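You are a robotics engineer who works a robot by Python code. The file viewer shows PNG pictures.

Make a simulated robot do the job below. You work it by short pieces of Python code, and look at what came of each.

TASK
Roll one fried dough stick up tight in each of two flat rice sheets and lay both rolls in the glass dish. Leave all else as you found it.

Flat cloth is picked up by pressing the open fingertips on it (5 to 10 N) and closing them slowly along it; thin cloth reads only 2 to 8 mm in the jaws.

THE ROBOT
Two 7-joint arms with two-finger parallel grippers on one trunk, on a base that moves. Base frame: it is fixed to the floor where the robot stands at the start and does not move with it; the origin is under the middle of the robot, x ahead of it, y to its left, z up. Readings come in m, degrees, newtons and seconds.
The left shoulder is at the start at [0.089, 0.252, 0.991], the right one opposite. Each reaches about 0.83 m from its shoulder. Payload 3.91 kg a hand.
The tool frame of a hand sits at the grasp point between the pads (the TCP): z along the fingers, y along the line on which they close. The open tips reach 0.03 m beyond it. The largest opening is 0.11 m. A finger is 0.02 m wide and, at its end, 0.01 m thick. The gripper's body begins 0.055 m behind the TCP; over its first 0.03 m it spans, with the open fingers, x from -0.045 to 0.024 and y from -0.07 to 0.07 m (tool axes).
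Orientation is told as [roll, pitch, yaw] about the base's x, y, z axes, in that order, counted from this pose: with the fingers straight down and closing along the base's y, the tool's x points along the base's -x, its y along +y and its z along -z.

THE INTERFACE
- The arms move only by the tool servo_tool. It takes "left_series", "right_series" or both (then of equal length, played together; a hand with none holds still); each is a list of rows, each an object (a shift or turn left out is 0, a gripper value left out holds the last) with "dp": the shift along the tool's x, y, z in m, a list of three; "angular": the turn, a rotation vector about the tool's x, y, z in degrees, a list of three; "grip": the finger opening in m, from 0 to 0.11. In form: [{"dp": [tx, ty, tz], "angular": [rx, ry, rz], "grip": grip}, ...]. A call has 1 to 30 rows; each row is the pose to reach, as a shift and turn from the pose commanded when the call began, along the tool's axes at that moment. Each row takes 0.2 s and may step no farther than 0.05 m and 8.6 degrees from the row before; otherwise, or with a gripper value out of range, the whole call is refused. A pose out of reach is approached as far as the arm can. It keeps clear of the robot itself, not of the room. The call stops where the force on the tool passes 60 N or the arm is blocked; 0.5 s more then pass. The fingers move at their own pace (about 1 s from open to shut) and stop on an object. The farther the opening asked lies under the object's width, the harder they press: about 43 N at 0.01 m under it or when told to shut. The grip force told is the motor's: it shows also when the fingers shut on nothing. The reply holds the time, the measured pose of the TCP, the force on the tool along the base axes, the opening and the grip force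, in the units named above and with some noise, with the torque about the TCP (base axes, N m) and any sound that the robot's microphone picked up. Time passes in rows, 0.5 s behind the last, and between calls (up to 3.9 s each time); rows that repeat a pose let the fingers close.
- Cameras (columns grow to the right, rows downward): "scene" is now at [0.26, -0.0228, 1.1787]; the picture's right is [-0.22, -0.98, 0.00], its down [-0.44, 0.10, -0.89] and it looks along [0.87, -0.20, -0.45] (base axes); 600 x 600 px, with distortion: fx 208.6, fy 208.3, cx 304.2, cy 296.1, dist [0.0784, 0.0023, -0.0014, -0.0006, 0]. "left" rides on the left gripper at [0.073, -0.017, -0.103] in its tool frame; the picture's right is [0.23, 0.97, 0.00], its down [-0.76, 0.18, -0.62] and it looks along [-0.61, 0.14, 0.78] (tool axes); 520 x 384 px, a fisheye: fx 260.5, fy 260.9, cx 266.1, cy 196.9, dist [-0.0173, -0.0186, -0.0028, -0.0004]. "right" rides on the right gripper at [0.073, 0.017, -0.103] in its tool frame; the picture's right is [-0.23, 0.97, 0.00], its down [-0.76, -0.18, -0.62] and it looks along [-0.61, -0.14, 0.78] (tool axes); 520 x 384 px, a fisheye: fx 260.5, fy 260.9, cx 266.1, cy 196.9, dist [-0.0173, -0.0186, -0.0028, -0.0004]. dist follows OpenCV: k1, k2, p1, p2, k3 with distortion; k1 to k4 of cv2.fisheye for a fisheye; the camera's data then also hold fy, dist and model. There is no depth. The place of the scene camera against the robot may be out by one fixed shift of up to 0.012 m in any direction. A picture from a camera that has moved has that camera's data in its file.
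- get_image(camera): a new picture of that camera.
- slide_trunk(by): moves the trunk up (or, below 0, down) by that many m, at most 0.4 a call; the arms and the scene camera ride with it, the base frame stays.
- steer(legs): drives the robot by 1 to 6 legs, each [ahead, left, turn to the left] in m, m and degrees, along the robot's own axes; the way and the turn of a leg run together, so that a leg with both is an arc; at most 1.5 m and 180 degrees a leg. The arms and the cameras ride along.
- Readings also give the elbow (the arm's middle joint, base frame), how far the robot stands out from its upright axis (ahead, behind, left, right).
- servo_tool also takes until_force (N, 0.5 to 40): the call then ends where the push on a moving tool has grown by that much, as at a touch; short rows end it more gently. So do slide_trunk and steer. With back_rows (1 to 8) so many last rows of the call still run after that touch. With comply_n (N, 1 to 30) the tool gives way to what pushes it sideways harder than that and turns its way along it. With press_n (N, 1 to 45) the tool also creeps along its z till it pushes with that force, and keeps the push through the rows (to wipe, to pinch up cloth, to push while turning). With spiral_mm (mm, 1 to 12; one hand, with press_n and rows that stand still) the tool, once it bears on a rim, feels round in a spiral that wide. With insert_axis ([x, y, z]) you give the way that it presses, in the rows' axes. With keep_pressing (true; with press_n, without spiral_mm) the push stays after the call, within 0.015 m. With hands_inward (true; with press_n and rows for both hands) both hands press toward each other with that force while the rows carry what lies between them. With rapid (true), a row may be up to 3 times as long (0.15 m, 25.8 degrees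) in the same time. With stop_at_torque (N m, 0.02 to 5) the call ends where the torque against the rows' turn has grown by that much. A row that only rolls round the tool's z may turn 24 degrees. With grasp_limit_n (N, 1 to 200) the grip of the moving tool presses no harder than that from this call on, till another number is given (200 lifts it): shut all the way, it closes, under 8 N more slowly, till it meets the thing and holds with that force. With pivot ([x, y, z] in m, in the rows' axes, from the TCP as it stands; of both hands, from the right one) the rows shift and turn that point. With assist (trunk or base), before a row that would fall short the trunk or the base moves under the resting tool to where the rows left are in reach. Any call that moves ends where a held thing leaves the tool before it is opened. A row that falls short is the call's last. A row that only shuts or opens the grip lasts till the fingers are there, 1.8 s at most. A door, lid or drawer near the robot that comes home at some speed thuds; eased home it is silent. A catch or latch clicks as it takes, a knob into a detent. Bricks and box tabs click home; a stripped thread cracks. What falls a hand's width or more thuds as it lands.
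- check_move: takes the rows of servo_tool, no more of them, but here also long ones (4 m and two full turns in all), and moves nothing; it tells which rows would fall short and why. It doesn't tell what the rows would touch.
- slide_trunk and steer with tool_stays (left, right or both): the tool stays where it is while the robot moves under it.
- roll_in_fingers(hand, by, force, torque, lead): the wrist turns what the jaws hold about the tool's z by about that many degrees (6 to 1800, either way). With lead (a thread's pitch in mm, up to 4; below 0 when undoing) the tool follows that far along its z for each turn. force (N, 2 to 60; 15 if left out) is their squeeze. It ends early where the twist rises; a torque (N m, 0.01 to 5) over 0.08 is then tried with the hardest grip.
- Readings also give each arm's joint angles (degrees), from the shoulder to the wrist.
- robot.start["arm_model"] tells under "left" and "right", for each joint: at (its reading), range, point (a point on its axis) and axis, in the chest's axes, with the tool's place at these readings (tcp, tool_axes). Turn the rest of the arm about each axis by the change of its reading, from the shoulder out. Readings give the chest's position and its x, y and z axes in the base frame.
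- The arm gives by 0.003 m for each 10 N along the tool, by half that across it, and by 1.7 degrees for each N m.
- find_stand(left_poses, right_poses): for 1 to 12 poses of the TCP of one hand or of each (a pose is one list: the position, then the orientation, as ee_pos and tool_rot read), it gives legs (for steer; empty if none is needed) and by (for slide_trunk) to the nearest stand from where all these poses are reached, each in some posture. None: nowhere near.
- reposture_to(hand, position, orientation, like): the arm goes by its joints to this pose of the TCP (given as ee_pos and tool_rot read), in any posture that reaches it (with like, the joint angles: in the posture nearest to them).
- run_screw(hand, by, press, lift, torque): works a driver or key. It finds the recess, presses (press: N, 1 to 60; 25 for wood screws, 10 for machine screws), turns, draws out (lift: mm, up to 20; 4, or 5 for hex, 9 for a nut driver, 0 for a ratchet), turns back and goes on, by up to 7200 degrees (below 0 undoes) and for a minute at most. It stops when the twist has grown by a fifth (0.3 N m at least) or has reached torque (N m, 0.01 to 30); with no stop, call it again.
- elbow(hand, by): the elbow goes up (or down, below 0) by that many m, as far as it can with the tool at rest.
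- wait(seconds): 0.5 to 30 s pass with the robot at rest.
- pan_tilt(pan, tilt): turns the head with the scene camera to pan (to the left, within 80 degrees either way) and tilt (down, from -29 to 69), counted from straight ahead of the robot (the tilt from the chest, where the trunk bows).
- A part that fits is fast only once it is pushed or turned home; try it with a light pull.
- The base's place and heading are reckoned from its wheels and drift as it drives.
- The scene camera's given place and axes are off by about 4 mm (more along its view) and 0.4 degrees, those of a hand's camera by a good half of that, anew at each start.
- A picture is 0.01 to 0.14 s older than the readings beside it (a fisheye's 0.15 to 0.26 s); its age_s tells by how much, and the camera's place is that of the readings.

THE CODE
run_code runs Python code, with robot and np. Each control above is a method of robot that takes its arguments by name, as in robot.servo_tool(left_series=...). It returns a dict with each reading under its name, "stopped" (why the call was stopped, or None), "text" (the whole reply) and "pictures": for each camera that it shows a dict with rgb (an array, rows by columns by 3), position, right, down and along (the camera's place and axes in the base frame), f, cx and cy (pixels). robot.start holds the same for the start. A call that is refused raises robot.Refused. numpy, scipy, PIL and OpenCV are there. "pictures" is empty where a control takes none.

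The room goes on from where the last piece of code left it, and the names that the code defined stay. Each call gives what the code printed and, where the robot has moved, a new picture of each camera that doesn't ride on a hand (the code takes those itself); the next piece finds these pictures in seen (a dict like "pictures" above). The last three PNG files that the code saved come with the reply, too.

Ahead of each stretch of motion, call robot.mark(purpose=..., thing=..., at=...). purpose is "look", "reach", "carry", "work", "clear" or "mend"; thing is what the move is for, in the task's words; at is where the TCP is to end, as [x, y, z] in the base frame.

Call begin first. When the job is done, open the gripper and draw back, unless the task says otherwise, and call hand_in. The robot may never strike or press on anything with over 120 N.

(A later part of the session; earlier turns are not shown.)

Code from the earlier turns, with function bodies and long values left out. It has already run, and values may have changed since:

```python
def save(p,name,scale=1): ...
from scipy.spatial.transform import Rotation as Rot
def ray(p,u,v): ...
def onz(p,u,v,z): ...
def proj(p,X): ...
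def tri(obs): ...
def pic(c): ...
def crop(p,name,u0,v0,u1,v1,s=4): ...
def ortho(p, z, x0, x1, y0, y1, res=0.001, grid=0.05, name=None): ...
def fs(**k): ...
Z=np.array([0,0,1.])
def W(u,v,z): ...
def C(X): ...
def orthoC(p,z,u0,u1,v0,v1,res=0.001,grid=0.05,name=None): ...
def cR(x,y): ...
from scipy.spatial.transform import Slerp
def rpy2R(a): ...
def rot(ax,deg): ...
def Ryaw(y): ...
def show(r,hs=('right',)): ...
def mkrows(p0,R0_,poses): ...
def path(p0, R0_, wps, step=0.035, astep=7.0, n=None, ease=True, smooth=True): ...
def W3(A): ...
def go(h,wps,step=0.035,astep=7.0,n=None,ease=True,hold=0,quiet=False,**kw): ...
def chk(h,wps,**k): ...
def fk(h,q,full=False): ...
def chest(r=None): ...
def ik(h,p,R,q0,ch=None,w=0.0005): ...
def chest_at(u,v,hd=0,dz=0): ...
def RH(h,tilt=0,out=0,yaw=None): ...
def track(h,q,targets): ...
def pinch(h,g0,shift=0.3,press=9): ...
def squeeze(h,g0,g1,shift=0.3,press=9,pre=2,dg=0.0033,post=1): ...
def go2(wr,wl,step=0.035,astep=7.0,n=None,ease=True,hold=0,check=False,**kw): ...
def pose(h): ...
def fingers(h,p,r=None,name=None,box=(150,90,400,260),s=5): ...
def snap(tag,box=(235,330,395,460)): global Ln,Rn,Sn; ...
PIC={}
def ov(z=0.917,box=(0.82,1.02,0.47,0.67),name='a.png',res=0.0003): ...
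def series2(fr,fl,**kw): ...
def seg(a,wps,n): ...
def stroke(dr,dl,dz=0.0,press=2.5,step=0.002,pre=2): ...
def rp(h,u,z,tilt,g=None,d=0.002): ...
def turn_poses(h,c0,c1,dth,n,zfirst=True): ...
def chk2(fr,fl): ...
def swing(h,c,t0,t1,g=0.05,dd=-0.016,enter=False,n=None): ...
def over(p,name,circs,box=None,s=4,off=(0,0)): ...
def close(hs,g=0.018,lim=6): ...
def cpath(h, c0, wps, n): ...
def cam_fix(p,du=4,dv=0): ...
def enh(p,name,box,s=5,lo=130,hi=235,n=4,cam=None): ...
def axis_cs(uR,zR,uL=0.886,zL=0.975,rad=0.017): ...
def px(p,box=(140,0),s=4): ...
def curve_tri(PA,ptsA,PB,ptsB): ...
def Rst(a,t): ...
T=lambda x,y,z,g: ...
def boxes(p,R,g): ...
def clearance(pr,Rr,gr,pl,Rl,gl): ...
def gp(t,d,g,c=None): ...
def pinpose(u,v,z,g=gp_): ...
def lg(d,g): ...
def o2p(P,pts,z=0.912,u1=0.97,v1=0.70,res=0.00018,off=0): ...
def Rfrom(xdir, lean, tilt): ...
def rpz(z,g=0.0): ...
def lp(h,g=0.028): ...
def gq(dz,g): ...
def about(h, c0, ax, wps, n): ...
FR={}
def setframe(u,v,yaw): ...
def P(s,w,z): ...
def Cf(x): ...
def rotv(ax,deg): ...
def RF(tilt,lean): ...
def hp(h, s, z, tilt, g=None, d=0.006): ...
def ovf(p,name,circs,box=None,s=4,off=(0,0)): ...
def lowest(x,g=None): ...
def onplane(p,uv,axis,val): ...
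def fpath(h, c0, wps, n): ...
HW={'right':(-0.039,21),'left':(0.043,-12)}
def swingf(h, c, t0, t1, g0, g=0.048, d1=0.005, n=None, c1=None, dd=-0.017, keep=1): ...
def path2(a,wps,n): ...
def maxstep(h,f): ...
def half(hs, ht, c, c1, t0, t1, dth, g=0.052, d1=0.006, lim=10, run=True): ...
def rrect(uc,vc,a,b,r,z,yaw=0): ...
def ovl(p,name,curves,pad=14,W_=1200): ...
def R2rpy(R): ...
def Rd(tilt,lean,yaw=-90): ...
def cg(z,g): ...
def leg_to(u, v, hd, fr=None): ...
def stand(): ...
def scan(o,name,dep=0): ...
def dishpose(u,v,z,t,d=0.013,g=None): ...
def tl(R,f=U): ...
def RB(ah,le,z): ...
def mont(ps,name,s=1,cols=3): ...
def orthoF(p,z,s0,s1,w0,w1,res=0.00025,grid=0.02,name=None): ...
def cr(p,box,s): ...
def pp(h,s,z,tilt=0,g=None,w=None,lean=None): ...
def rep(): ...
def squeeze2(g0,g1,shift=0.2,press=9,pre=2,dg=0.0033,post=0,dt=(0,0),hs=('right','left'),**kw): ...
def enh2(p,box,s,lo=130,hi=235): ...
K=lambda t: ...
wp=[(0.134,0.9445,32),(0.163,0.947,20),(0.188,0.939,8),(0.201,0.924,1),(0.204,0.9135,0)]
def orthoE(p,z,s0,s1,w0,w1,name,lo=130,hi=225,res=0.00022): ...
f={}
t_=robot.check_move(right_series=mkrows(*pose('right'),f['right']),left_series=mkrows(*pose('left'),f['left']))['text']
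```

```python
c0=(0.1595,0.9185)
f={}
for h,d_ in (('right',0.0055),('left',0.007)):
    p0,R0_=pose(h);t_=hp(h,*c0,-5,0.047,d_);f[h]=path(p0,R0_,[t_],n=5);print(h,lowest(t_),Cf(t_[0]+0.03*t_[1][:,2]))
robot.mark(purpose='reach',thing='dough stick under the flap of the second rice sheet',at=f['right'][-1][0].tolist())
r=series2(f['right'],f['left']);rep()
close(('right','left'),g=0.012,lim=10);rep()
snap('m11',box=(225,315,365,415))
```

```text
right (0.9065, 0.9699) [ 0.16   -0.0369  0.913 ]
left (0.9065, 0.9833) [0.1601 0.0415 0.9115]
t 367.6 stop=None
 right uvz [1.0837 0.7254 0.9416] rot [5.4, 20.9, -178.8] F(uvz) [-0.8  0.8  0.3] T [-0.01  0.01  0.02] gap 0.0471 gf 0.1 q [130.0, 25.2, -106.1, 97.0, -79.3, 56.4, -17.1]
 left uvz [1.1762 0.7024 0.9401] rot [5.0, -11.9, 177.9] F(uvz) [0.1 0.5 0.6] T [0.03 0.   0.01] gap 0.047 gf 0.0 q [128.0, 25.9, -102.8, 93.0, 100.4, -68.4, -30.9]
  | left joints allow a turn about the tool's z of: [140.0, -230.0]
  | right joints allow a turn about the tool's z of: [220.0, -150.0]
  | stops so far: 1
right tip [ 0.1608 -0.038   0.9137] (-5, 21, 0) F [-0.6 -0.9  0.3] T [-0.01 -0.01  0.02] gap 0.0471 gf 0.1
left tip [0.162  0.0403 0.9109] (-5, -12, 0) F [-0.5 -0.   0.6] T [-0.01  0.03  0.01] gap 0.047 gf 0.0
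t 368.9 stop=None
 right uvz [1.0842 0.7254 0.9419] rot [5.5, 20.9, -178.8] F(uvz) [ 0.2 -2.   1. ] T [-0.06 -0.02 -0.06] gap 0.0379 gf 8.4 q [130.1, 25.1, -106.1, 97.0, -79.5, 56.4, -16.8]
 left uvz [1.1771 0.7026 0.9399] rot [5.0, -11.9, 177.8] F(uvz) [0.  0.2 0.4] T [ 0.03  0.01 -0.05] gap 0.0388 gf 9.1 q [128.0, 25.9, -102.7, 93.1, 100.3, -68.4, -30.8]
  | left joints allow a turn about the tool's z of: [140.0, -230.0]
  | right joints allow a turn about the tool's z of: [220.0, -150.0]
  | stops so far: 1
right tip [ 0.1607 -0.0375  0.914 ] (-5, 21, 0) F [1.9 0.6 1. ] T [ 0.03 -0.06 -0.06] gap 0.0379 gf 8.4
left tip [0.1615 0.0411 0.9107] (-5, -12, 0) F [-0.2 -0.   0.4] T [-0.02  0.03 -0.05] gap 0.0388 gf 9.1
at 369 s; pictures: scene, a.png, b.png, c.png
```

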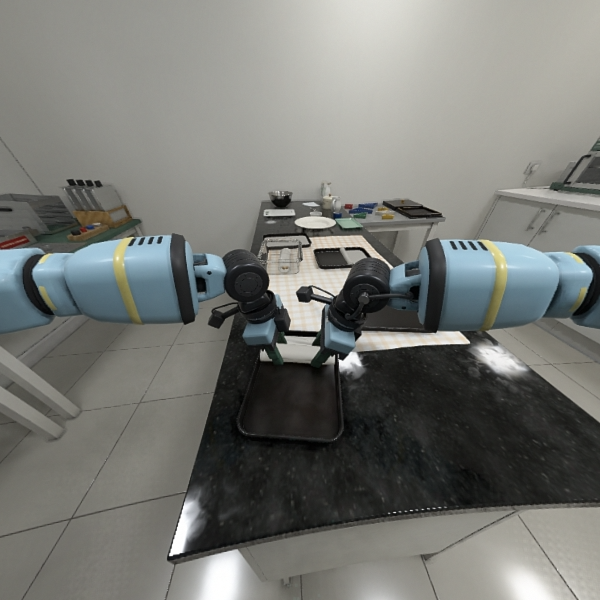

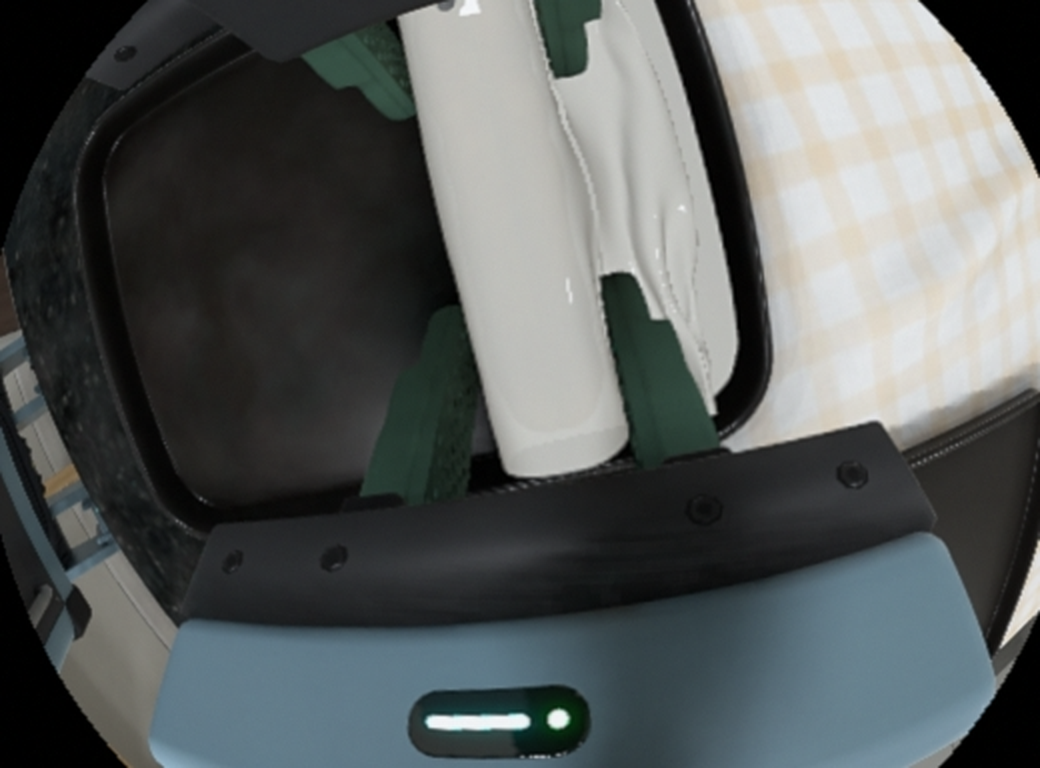

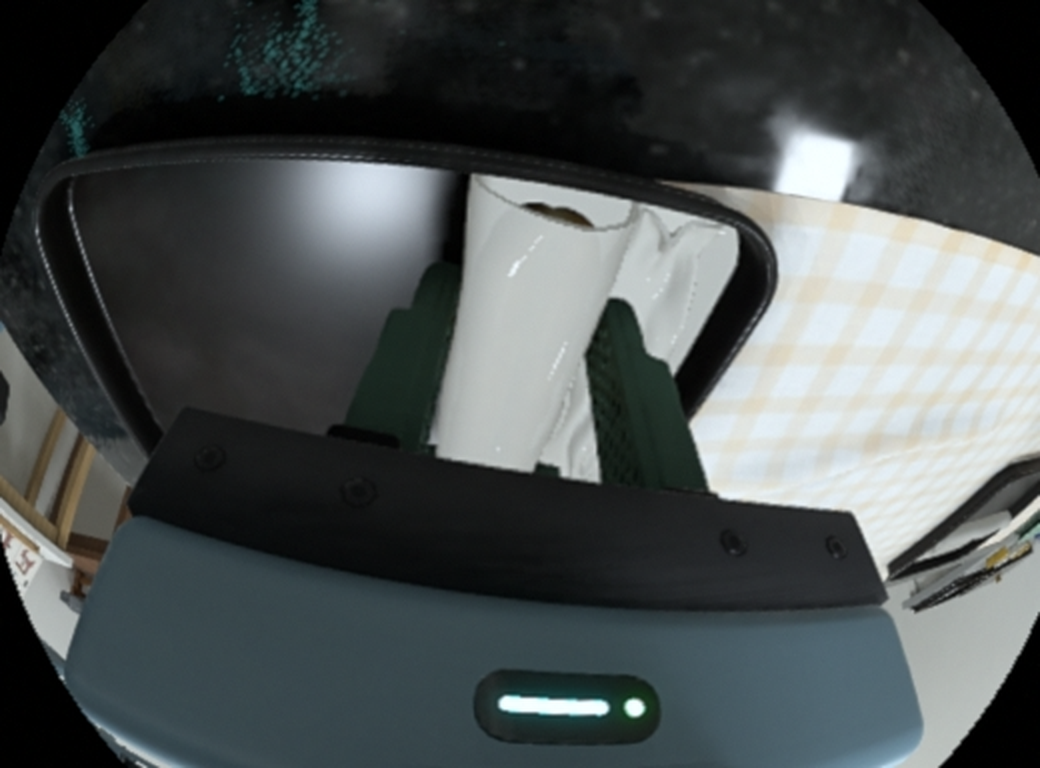

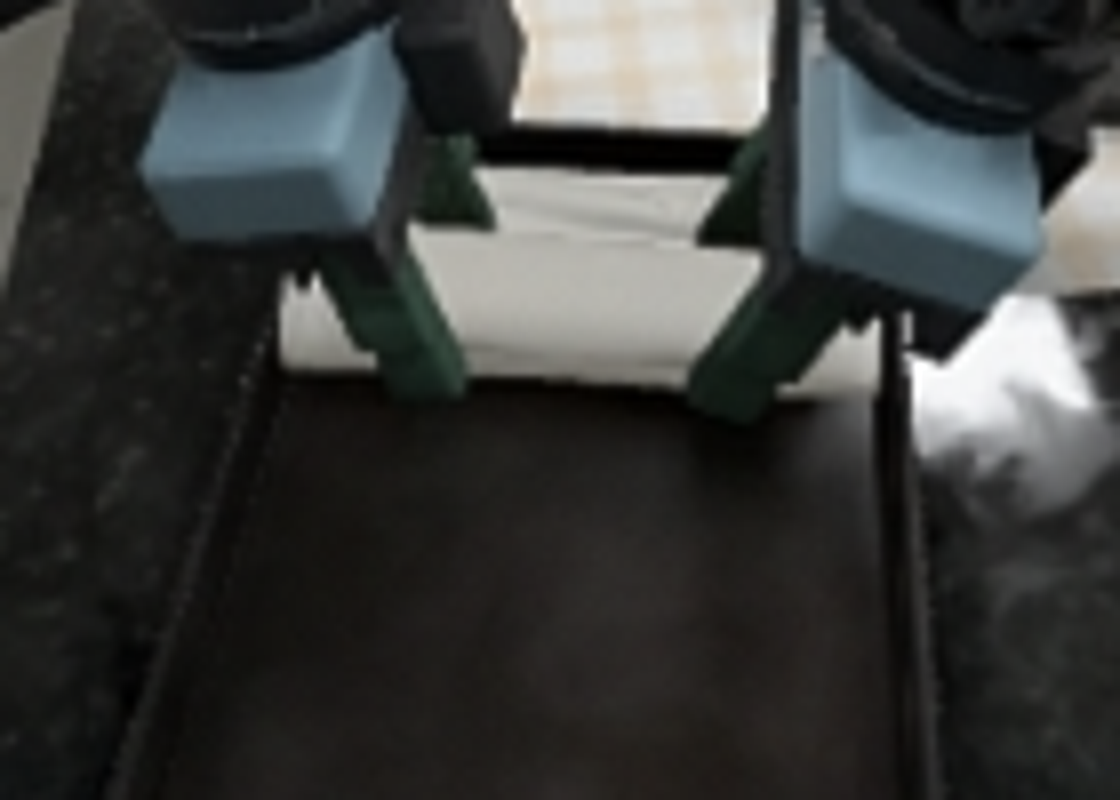

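```python
c0=(0.161,0.9185);c1=(0.10,0.986)
fr=fpath('right',c0,[(0.153,0.945,0),(0.125,0.975,0),(*c1,0)],11);fl=fpath('left',c0,[(0.153,0.945,0),(0.125,0.975,0),(*c1,0)],11)
robot.mark(purpose='work',thing='second rice sheet (let its flap hang straight)',at=fr[-1][0].tolist())
r=series2(fr,fl);rep()
snap('m12',box=(215,305,375,425))
```

```text
t 371.5 stop=None
 right uvz [1.0998 0.7852 1.0081] rot [5.6, 21.2, -179.0] F(uvz) [ 2.2 -1.1  0.4] T [-0.04 -0.06 -0.1 ] gap 0.0379 gf 8.9 q [139.9, 28.0, -103.2, 109.5, -75.9, 59.6, -6.7]
 left uvz [1.1924 0.7618 1.0076] rot [5.2, -12.1, 177.7] F(uvz) [-3.   2.2 -1.2] T [ 0.03  0.04 -0.04] gap 0.0388 gf 8.6 q [136.7, 31.5, -99.1, 106.8, 105.0, -73.1, -22.4]
  | left joints allow a turn about the tool's z of: [150.0, -220.0]
  | right joints allow a turn about the tool's z of: [210.0, -160.0]
  | stops so far: 1
right tip [ 0.099  -0.036   0.9803] (-5, 21, 0) F [0.6 2.4 0.4] T [ 0.07 -0.03 -0.1 ] gap 0.0379 gf 8.9
left tip [0.1005 0.0423 0.9784] (-5, -12, 0) F [-1.4 -3.4 -1.2] T [-0.05  0.02 -0.04] gap 0.0388 gf 8.6
at 372 s; pictures: scene, a.png, b.png, c.png
```

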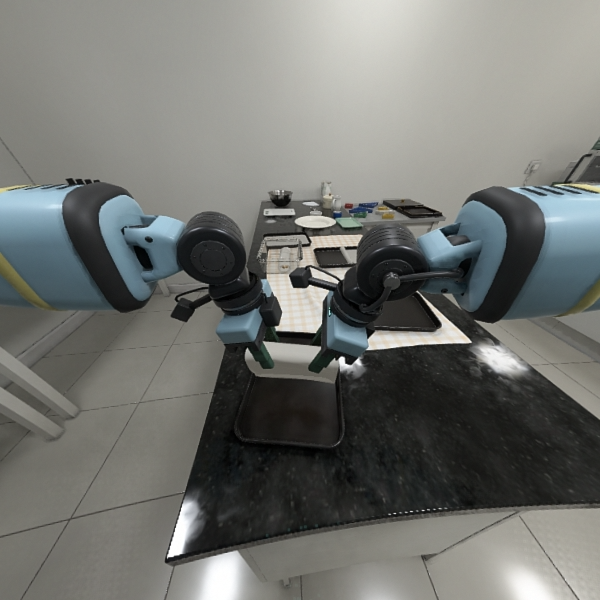

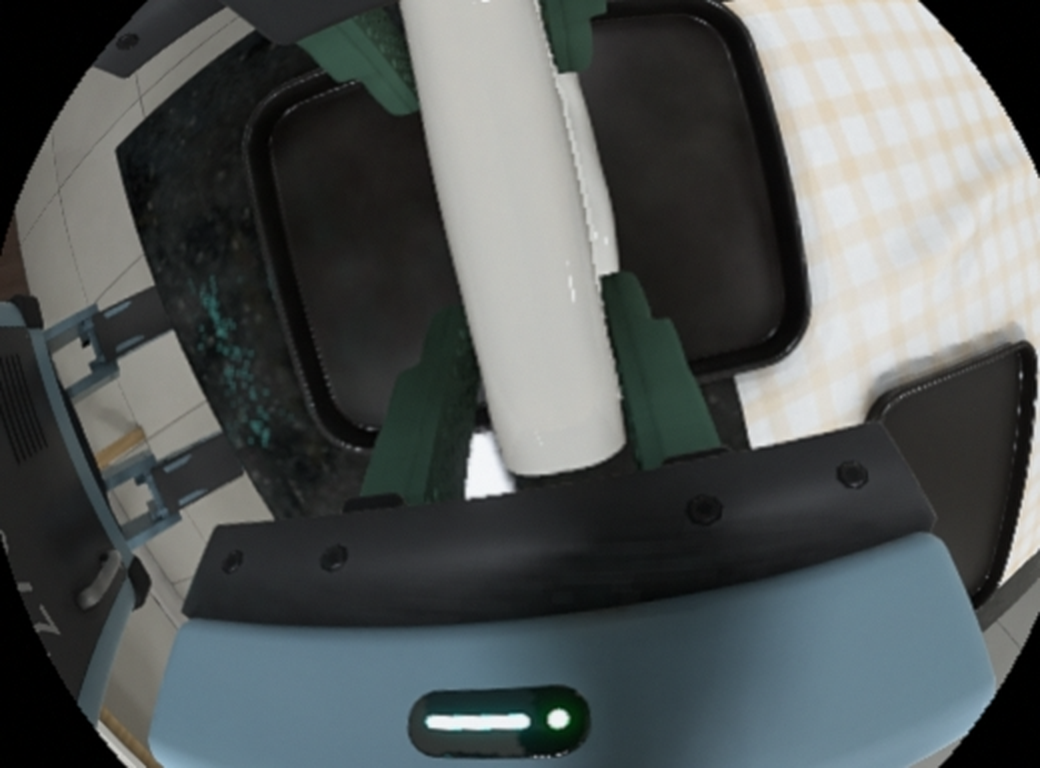

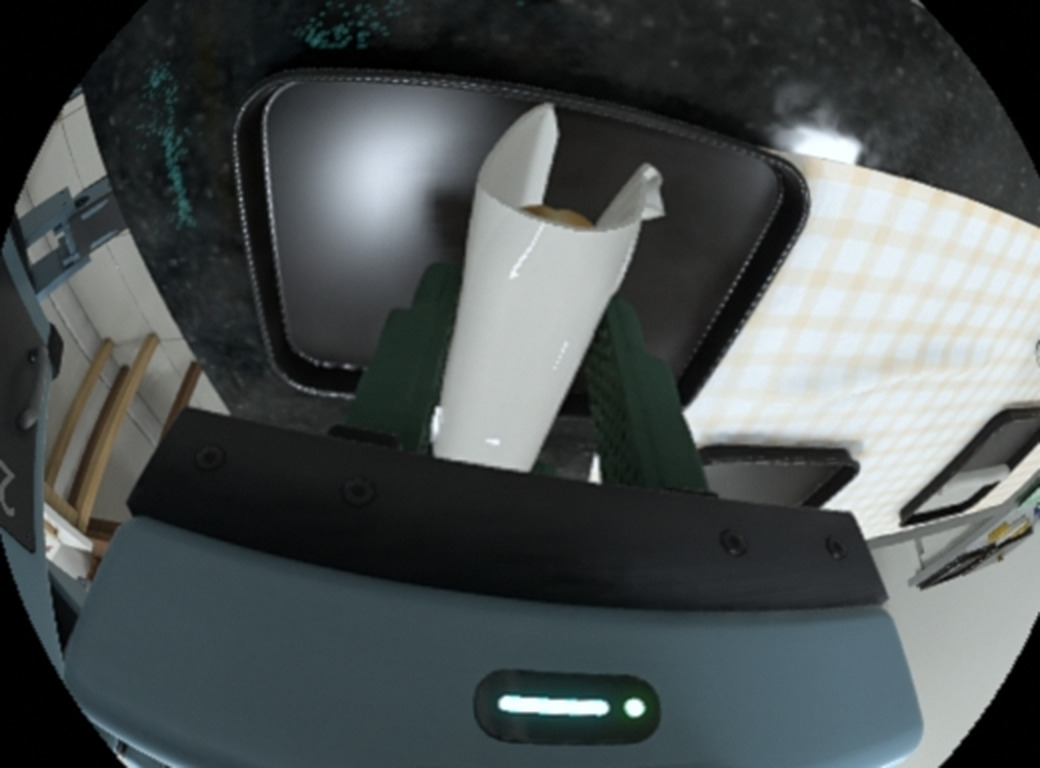

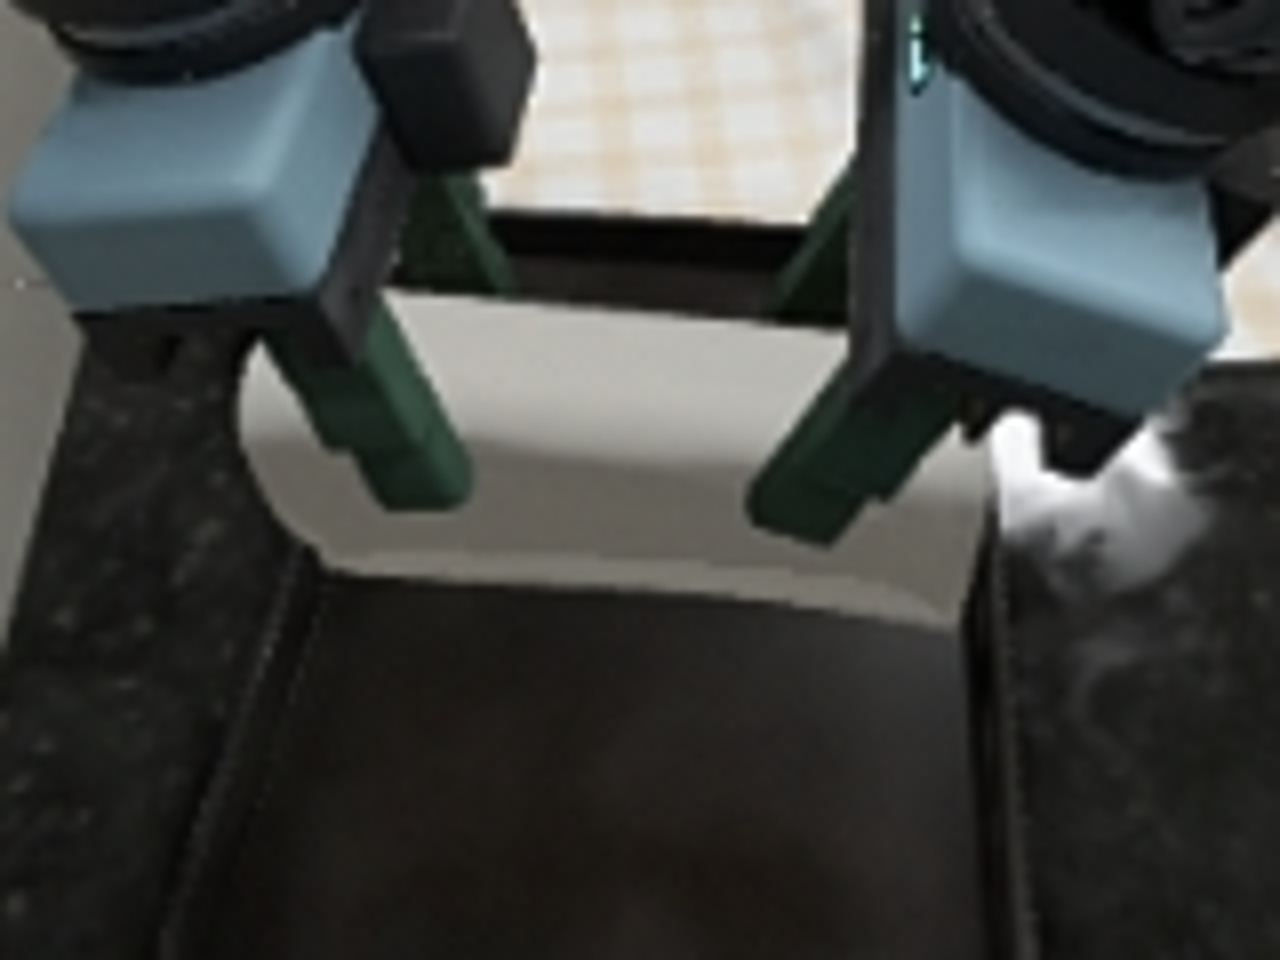

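```python
Rn2=pic('right');Ln2=pic('left')
mont([enh2(Rn2,(240,0,340,170),6,110,230),enh2(Ln2,(225,40,345,170),6,110,235)],'a.png',cols=2)
orthoF(Sn,0.916,-0.04,0.26,-0.125,0.125,res=0.0003,name='b.png')
orthoF(PIC['m1'][2],0.916,-0.04,0.26,-0.125,0.125,res=0.0003,name='c.png')
for uv in [(277,51),(324,82),(331,108),(326,97),(319,107),(239,92)]: print(uv,onplane(Ln2,uv,'w',0.083))
```

```text
(277, 51) [0.1018 0.083  0.9082]
(324, 82) [0.1286 0.083  0.9481]
(331, 108) [0.125  0.083  0.9804]
(326, 97) [0.1249 0.083  0.969 ]
(319, 107) [0.1179 0.083  0.9824]
(239, 92) [0.078  0.083  0.9823]
at 372 s; pictures: a.png, b.png, c.png
```

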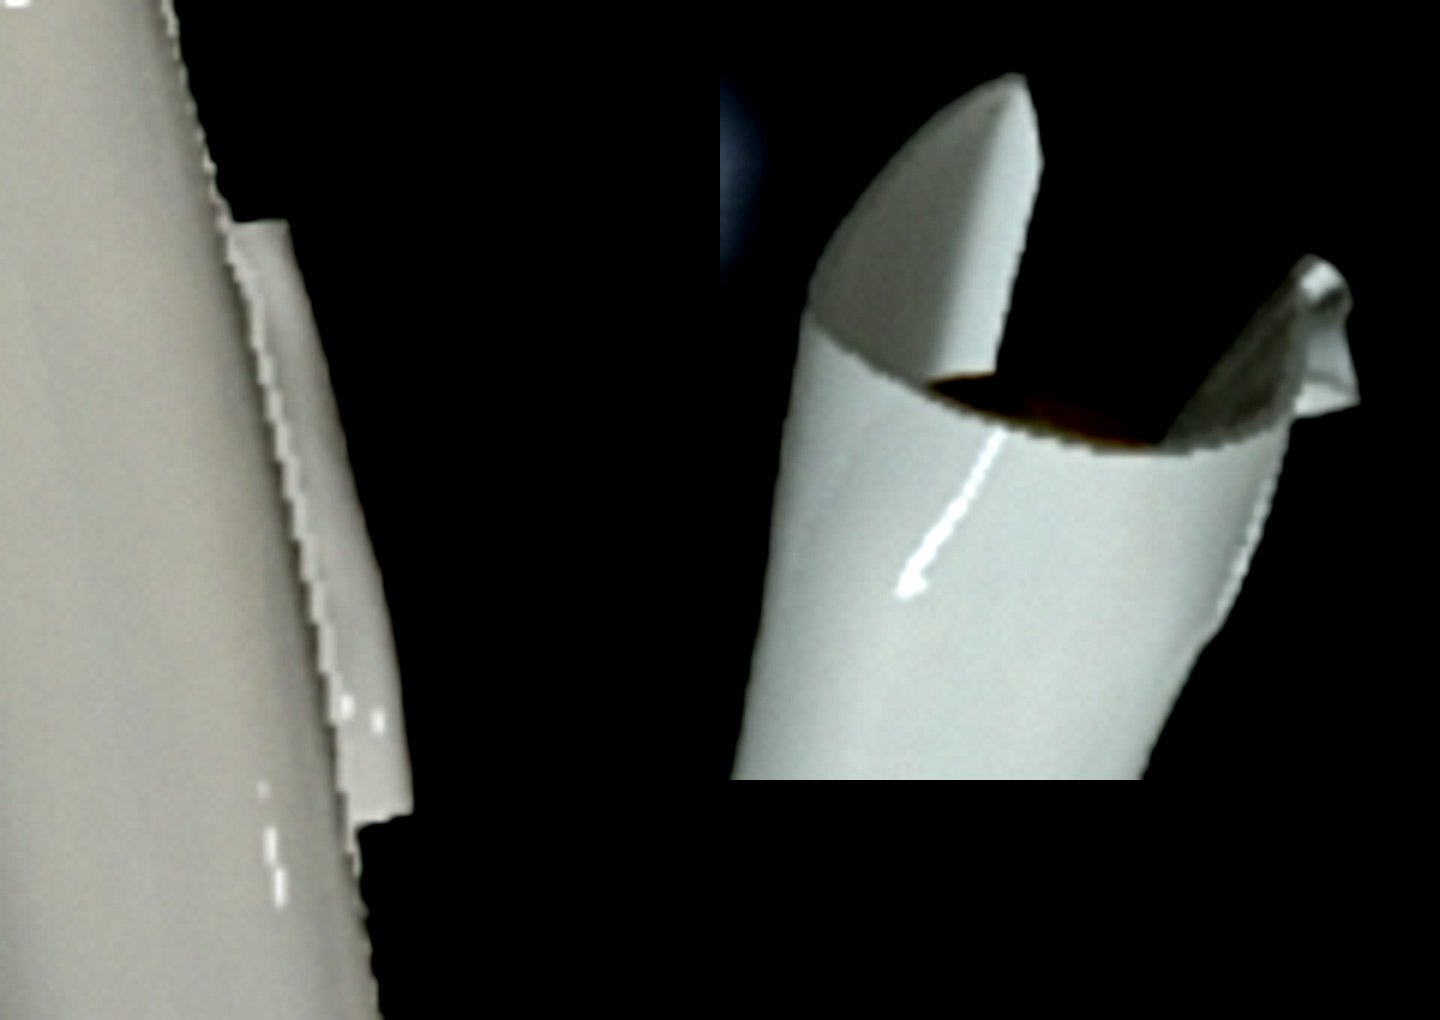

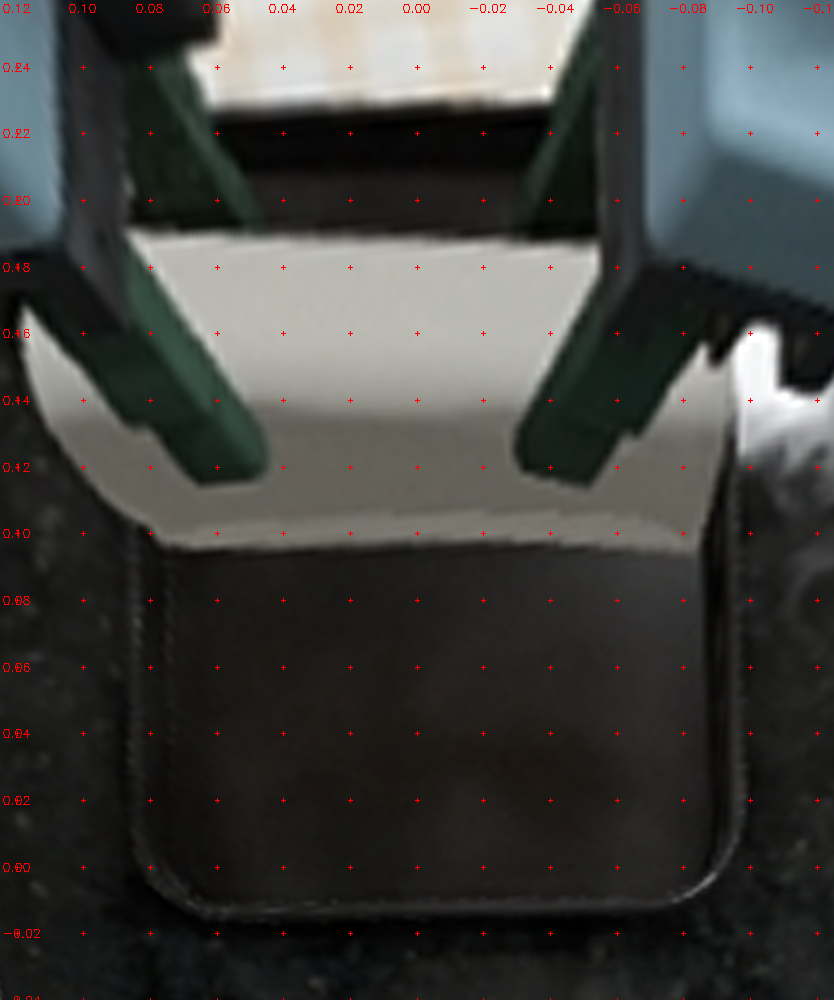

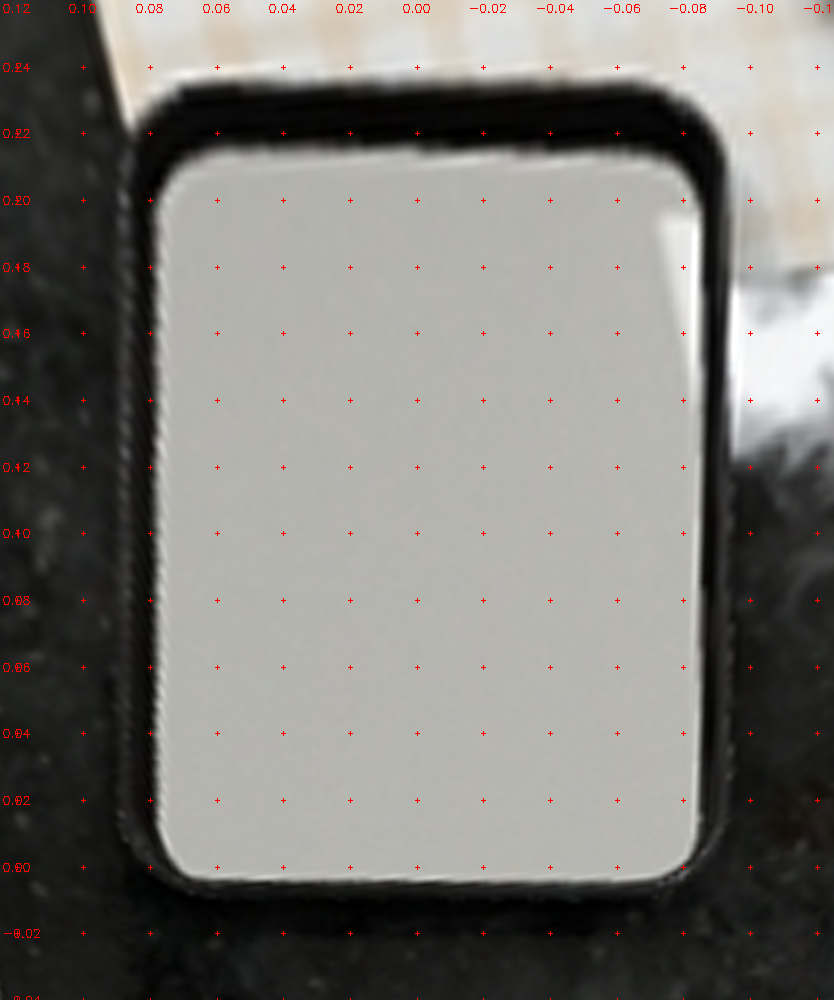

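```python
c1=(0.10,0.986)
p0,R0_=pose('right');pL,RL=pose('left')
fr=[(p0,R0_,0.046),(p0-0.004*R0_[:,2],R0_,0.054),(p0-0.013*R0_[:,2],R0_,0.054),hp('right',*c1,0,0.054,-0.015),hp('right',*c1,5,0.054,-0.018)]
fl=[(pL,RL,0.012)]*5
robot.mark(purpose='work',thing='second rice sheet (let its flap hang straight)',at=fr[-1][0].tolist())
r=series2(fr,fl,grasp_limit_n=11);rep()
snap('m13',box=(215,305,375,425))
```

```text
t 373.6 stop=None
 right uvz [1.087  0.7802 1.0318] rot [-5.7, 20.7, 177.0] F(uvz) [-0.2 -0.5  0.6] T [-0.02  0.06 -0.02] gap 0.054 gf 0.1 q [137.9, 28.2, -99.0, 100.8, -62.8, 68.4, -15.0]
 left uvz [1.1929 0.7607 1.0077] rot [5.0, -11.8, 177.9] F(uvz) [-0.2  0.1 -1.7] T [-0.   -0.01  0.  ] gap 0.0388 gf 9.4 q [136.7, 31.5, -99.2, 106.7, 104.9, -73.3, -22.4]
  | left joints allow a turn about the tool's z of: [150.0, -220.0]
  | right joints allow a turn about the tool's z of: [220.0, -160.0]
  | stops so far: 1
right tip [ 0.1016 -0.0475  1.0039] (5, 21, 0) F [ 0.5 -0.1  0.6] T [-0.05 -0.03 -0.02] gap 0.054 gf 0.1
left tip [0.1014 0.0432 0.9784] (-5, -12, 0) F [-0.1 -0.2 -1.7] T [0.01 0.   0.  ] gap 0.0388 gf 9.4
at 374 s; pictures: scene, a.png, b.png, c.png
```

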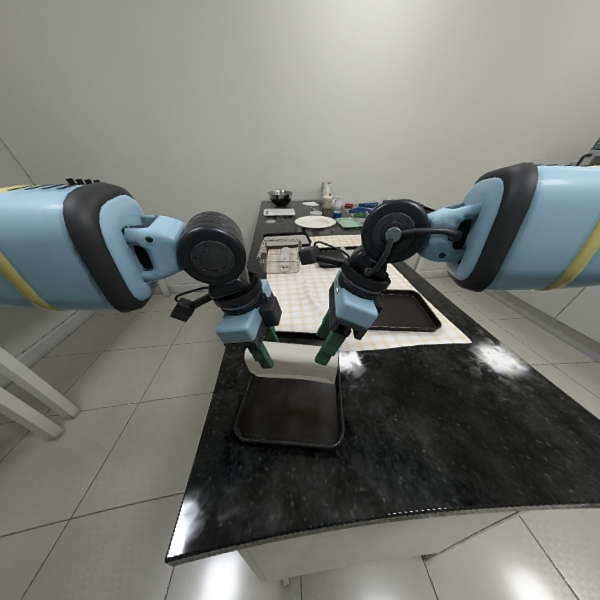

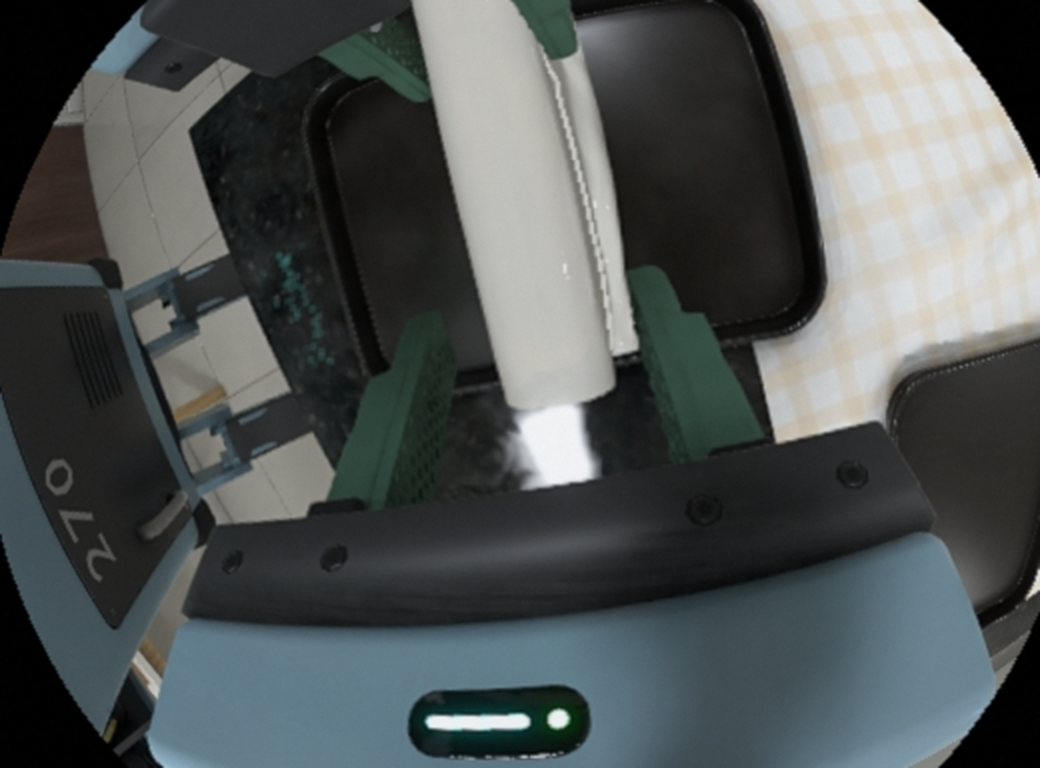

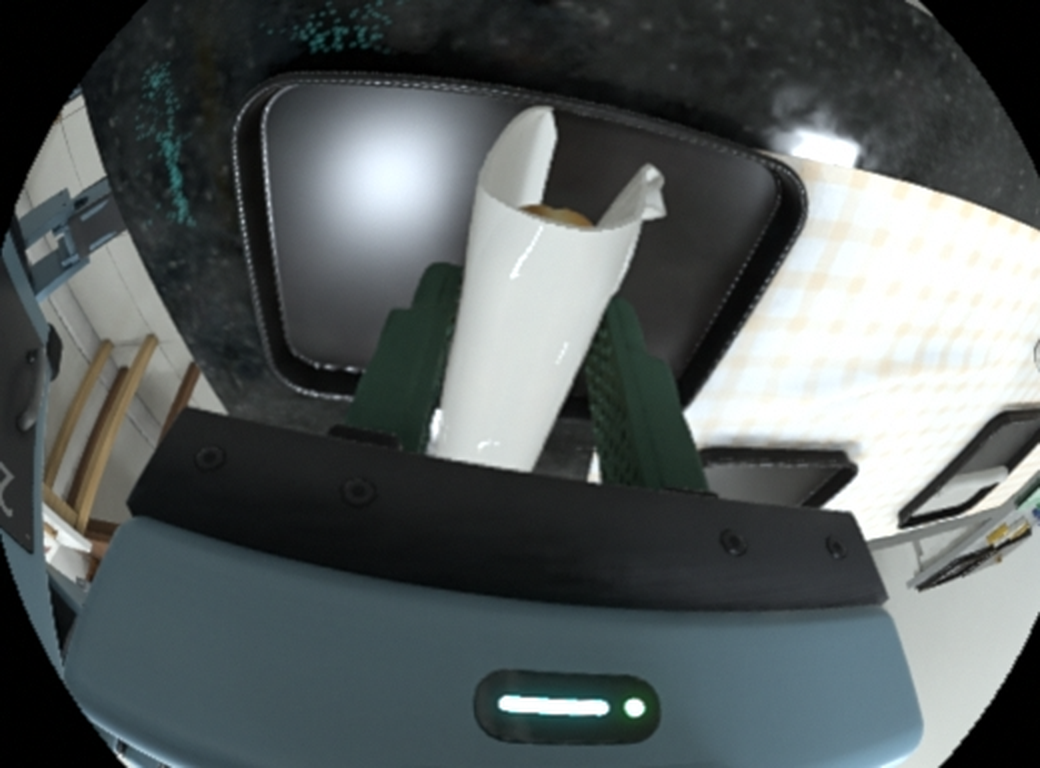

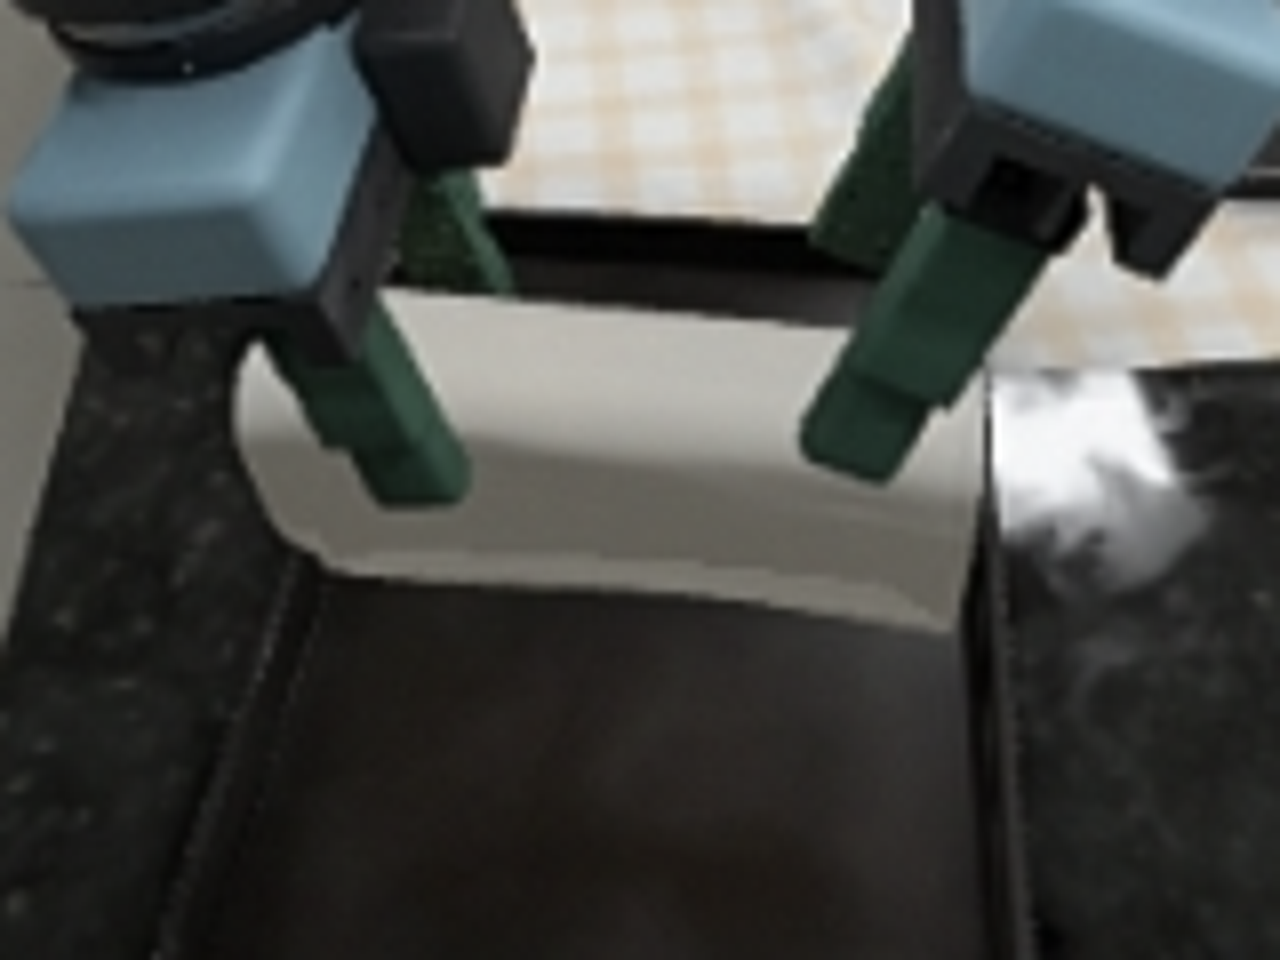

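```python
Rn2=pic('right');Ln2=pic('left')
enh(Rn2,'a.png',(250,0,340,210),5,110,230)
print(Cf(Rn2['position']),Cf(Ln2['position']))
orthoE(Rn2,0.975,0.06,0.16,-0.10,0.08,'b.png',110,230,res=0.00015)
enh(Ln2,'c.png',(290,70,345,160),12,110,235)
```

```text
[ 0.1327 -0.0263  1.1514] [0.0737 0.1427 1.0907]
at 374 s; pictures: a.png, b.png, c.png
```

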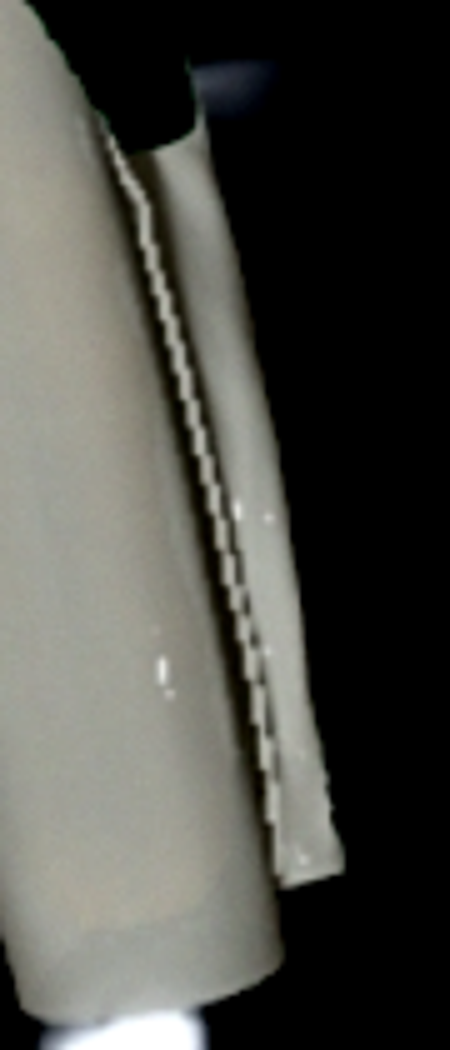

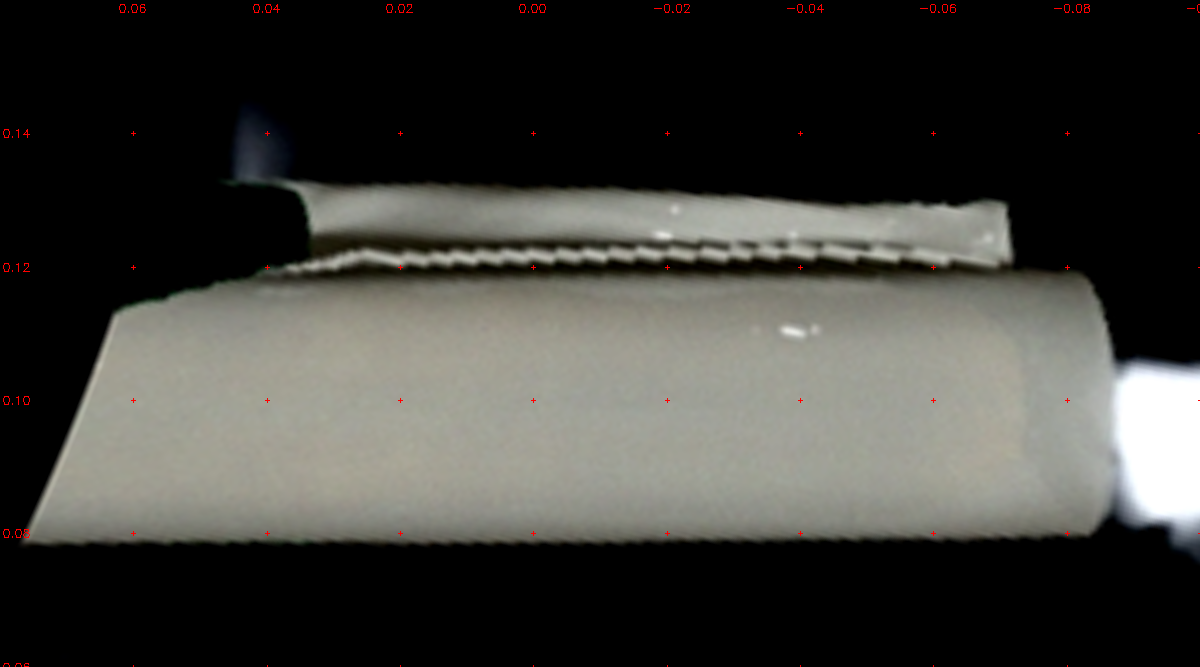

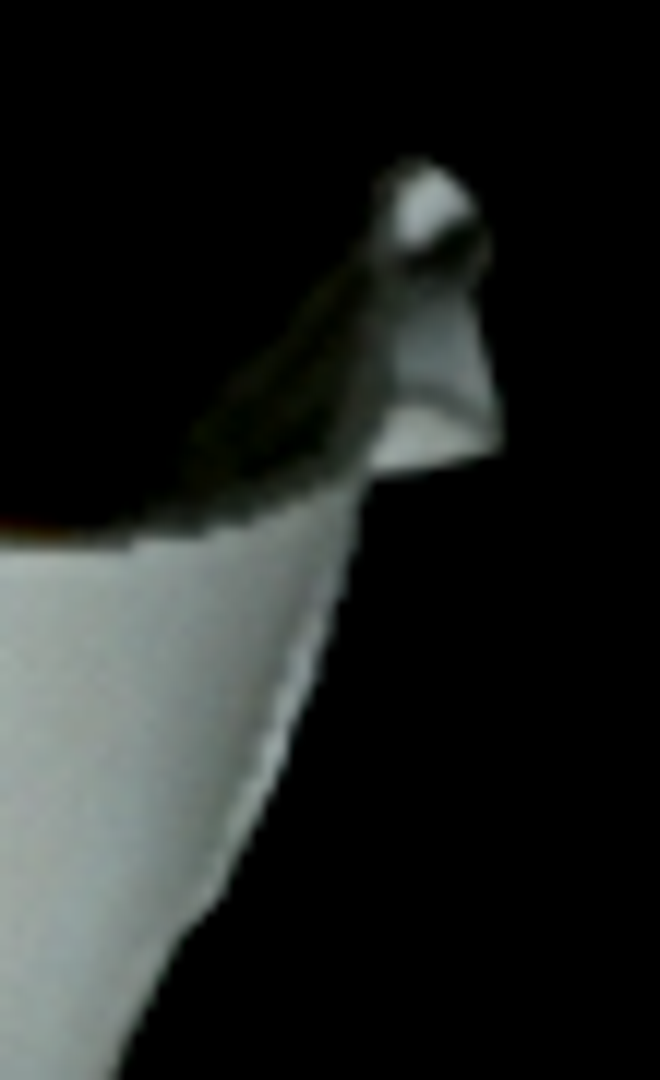

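```python
def edgepose(h,c,ds,dz,tilt,g,w=None,lean=None):
    # pose with the inner tip edge of the front finger at (c+ds, z+dz)
    w0,l0=HW[h];R=RF(tilt,l0 if lean is None else lean)
    tip=P(c[0]+ds,w0 if w is None else w,c[1]+dz)-R[:,1]*g/2
    return (tip-0.03*R[:,2],R,g)
cR=(0.0997,0.9855)
def down_path(h,c,w,g=0.058,tilt=18,zend=-0.045):
    W_=[edgepose(h,c,0.0245,0.012,tilt-4,g,w+(-0.004 if h=='right' else 0.003)),edgepose(h,c,0.0205,0.0,tilt,g,w),edgepose(h,c,0.0178,-0.008,tilt,g,w),edgepose(h,c,0.016,-0.016,tilt,g,w),edgepose(h,c,0.0155,zend,tilt,g,w)]
    return W_
p0,R0_=pose('right');pL,RL=pose('left')
W_=down_path('right',cR,-0.033)
fr=path(p0,R0_,W_,n=12,step=0.006,ease=False)
print([float(clearance(a[0],a[1],0.058,pL,RL,0.039)[0]) for a in fr],maxstep('right',fr),[lowest(x) for x in fr[-1:]])
def stickclear(x,c,rad=0.0185,radz=0.0145):
    # least distance of the hand's boxes from the wrapped stick's surface (rough)
    best=9
    for b in boxes(x[0],x[1],x[2]):
        G=np.stack(np.meshgrid(*[np.linspace(*r_,max(2,int((r_[1]-r_[0])/0.002)+1)) for r_ in b]),-1).reshape(-1,3)
        Q=x[0]+G@x[1].T-FR['o'];s_=Q@FR['f']-c[0];w_=Q@FR['a'];z_=Q[:,2]-c[1]
        m=np.abs(w_)<0.084
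        if m.any(): best=min(best,(np.hypot(np.maximum(np.abs(s_[m])-(rad-radz),0),z_[m])-radz).min())
    return round(float(best),4)
print([stickclear(x,cR) for x in fr])
print(robot.check_move(right_series=mkrows(p0,R0_,fr))['text'])
```

```text
[0.0253, 0.021, 0.0175, 0.0148, 0.0136, 0.0124, 0.0103, 0.0091, 0.008, 0.0068, 0.0056, 0.0043] [0.007 4.654] [(0.934, 0.988)]
[0.0105, 0.0066, 0.003, 0.0013, 0.0011, 0.0012, 0.0021, 0.0036, 0.0052, 0.0069, 0.0086, 0.0103]
every row is in reach
at 374 s; pictures: scene
```

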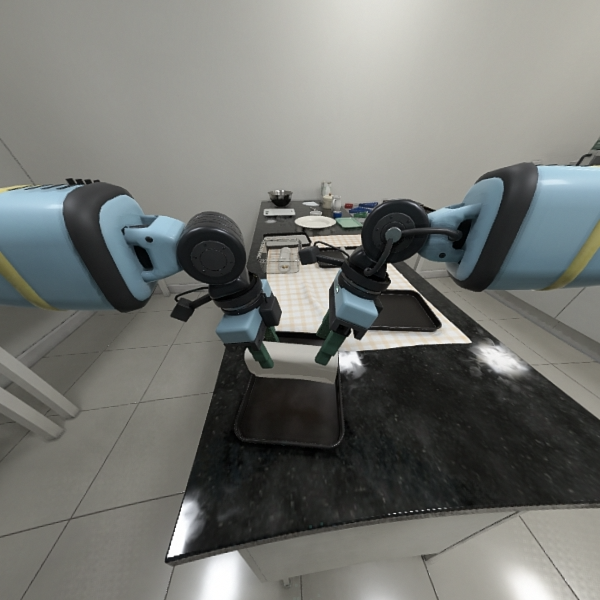

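```python
W_=down_path('right',cR,-0.039,zend=-0.025)
fr=path(p0,R0_,W_,n=9,step=0.006,ease=False)
print([float(clearance(a[0],a[1],0.058,pL,RL,0.039)[0]) for a in fr],[stickclear(x,cR) for x in fr])
robot.mark(purpose='work',thing='second rice sheet (open the hem of its flap)',at=fr[-1][0].tolist())
r=series2(fr,None);rep()
snap('m14',box=(215,305,375,425))
enh(Rn,'a.png',(220,0,400,260),4,110,230);enh(Ln,'b.png',(225,40,365,240),5,110,235)
```

```text
[0.0286, 0.0259, 0.0228, 0.0206, 0.0195, 0.0182, 0.0165, 0.0155, 0.0144] [0.0095, 0.0056, 0.0024, 0.0013, 0.0012, 0.0012, 0.0017, 0.0028, 0.0042]
t 376.1 stop=None
 right uvz [1.0982 0.7851 0.9977] rot [-18.9, 19.8, 172.3] F(uvz) [ 0.5 -2.3 -0.7] T [-0.09 -0.02 -0.02] gap 0.0578 gf 0.7 q [131.0, 25.6, -99.2, 94.5, -55.4, 71.0, -18.7]
 left uvz [1.193  0.7621 1.007 ] rot [4.8, -11.8, 177.6] F(uvz) [ 0.5  1.3 -1.1] T [ 0.08 -0.05 -0.18] gap 0.0389 gf 10.2 q [136.2, 31.4, -99.4, 106.6, 104.9, -73.1, -22.8]
  | right joints allow a turn about the tool's z of: [230.0, -160.0]
  | stops so far: 1
right tip [ 0.0884 -0.0377  0.971 ] (18, 21, 0) F [ 2.1  1.  -0.7] T [ 0.04 -0.08 -0.02] gap 0.0578 gf 0.7
left tip [0.0999 0.043  0.9777] (-5, -12, 0) F [-1.4  0.2 -1.1] T [ 0.03  0.09 -0.18] gap 0.0389 gf 10.2
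at 376 s; pictures: scene, c.png, a.png, b.png
```

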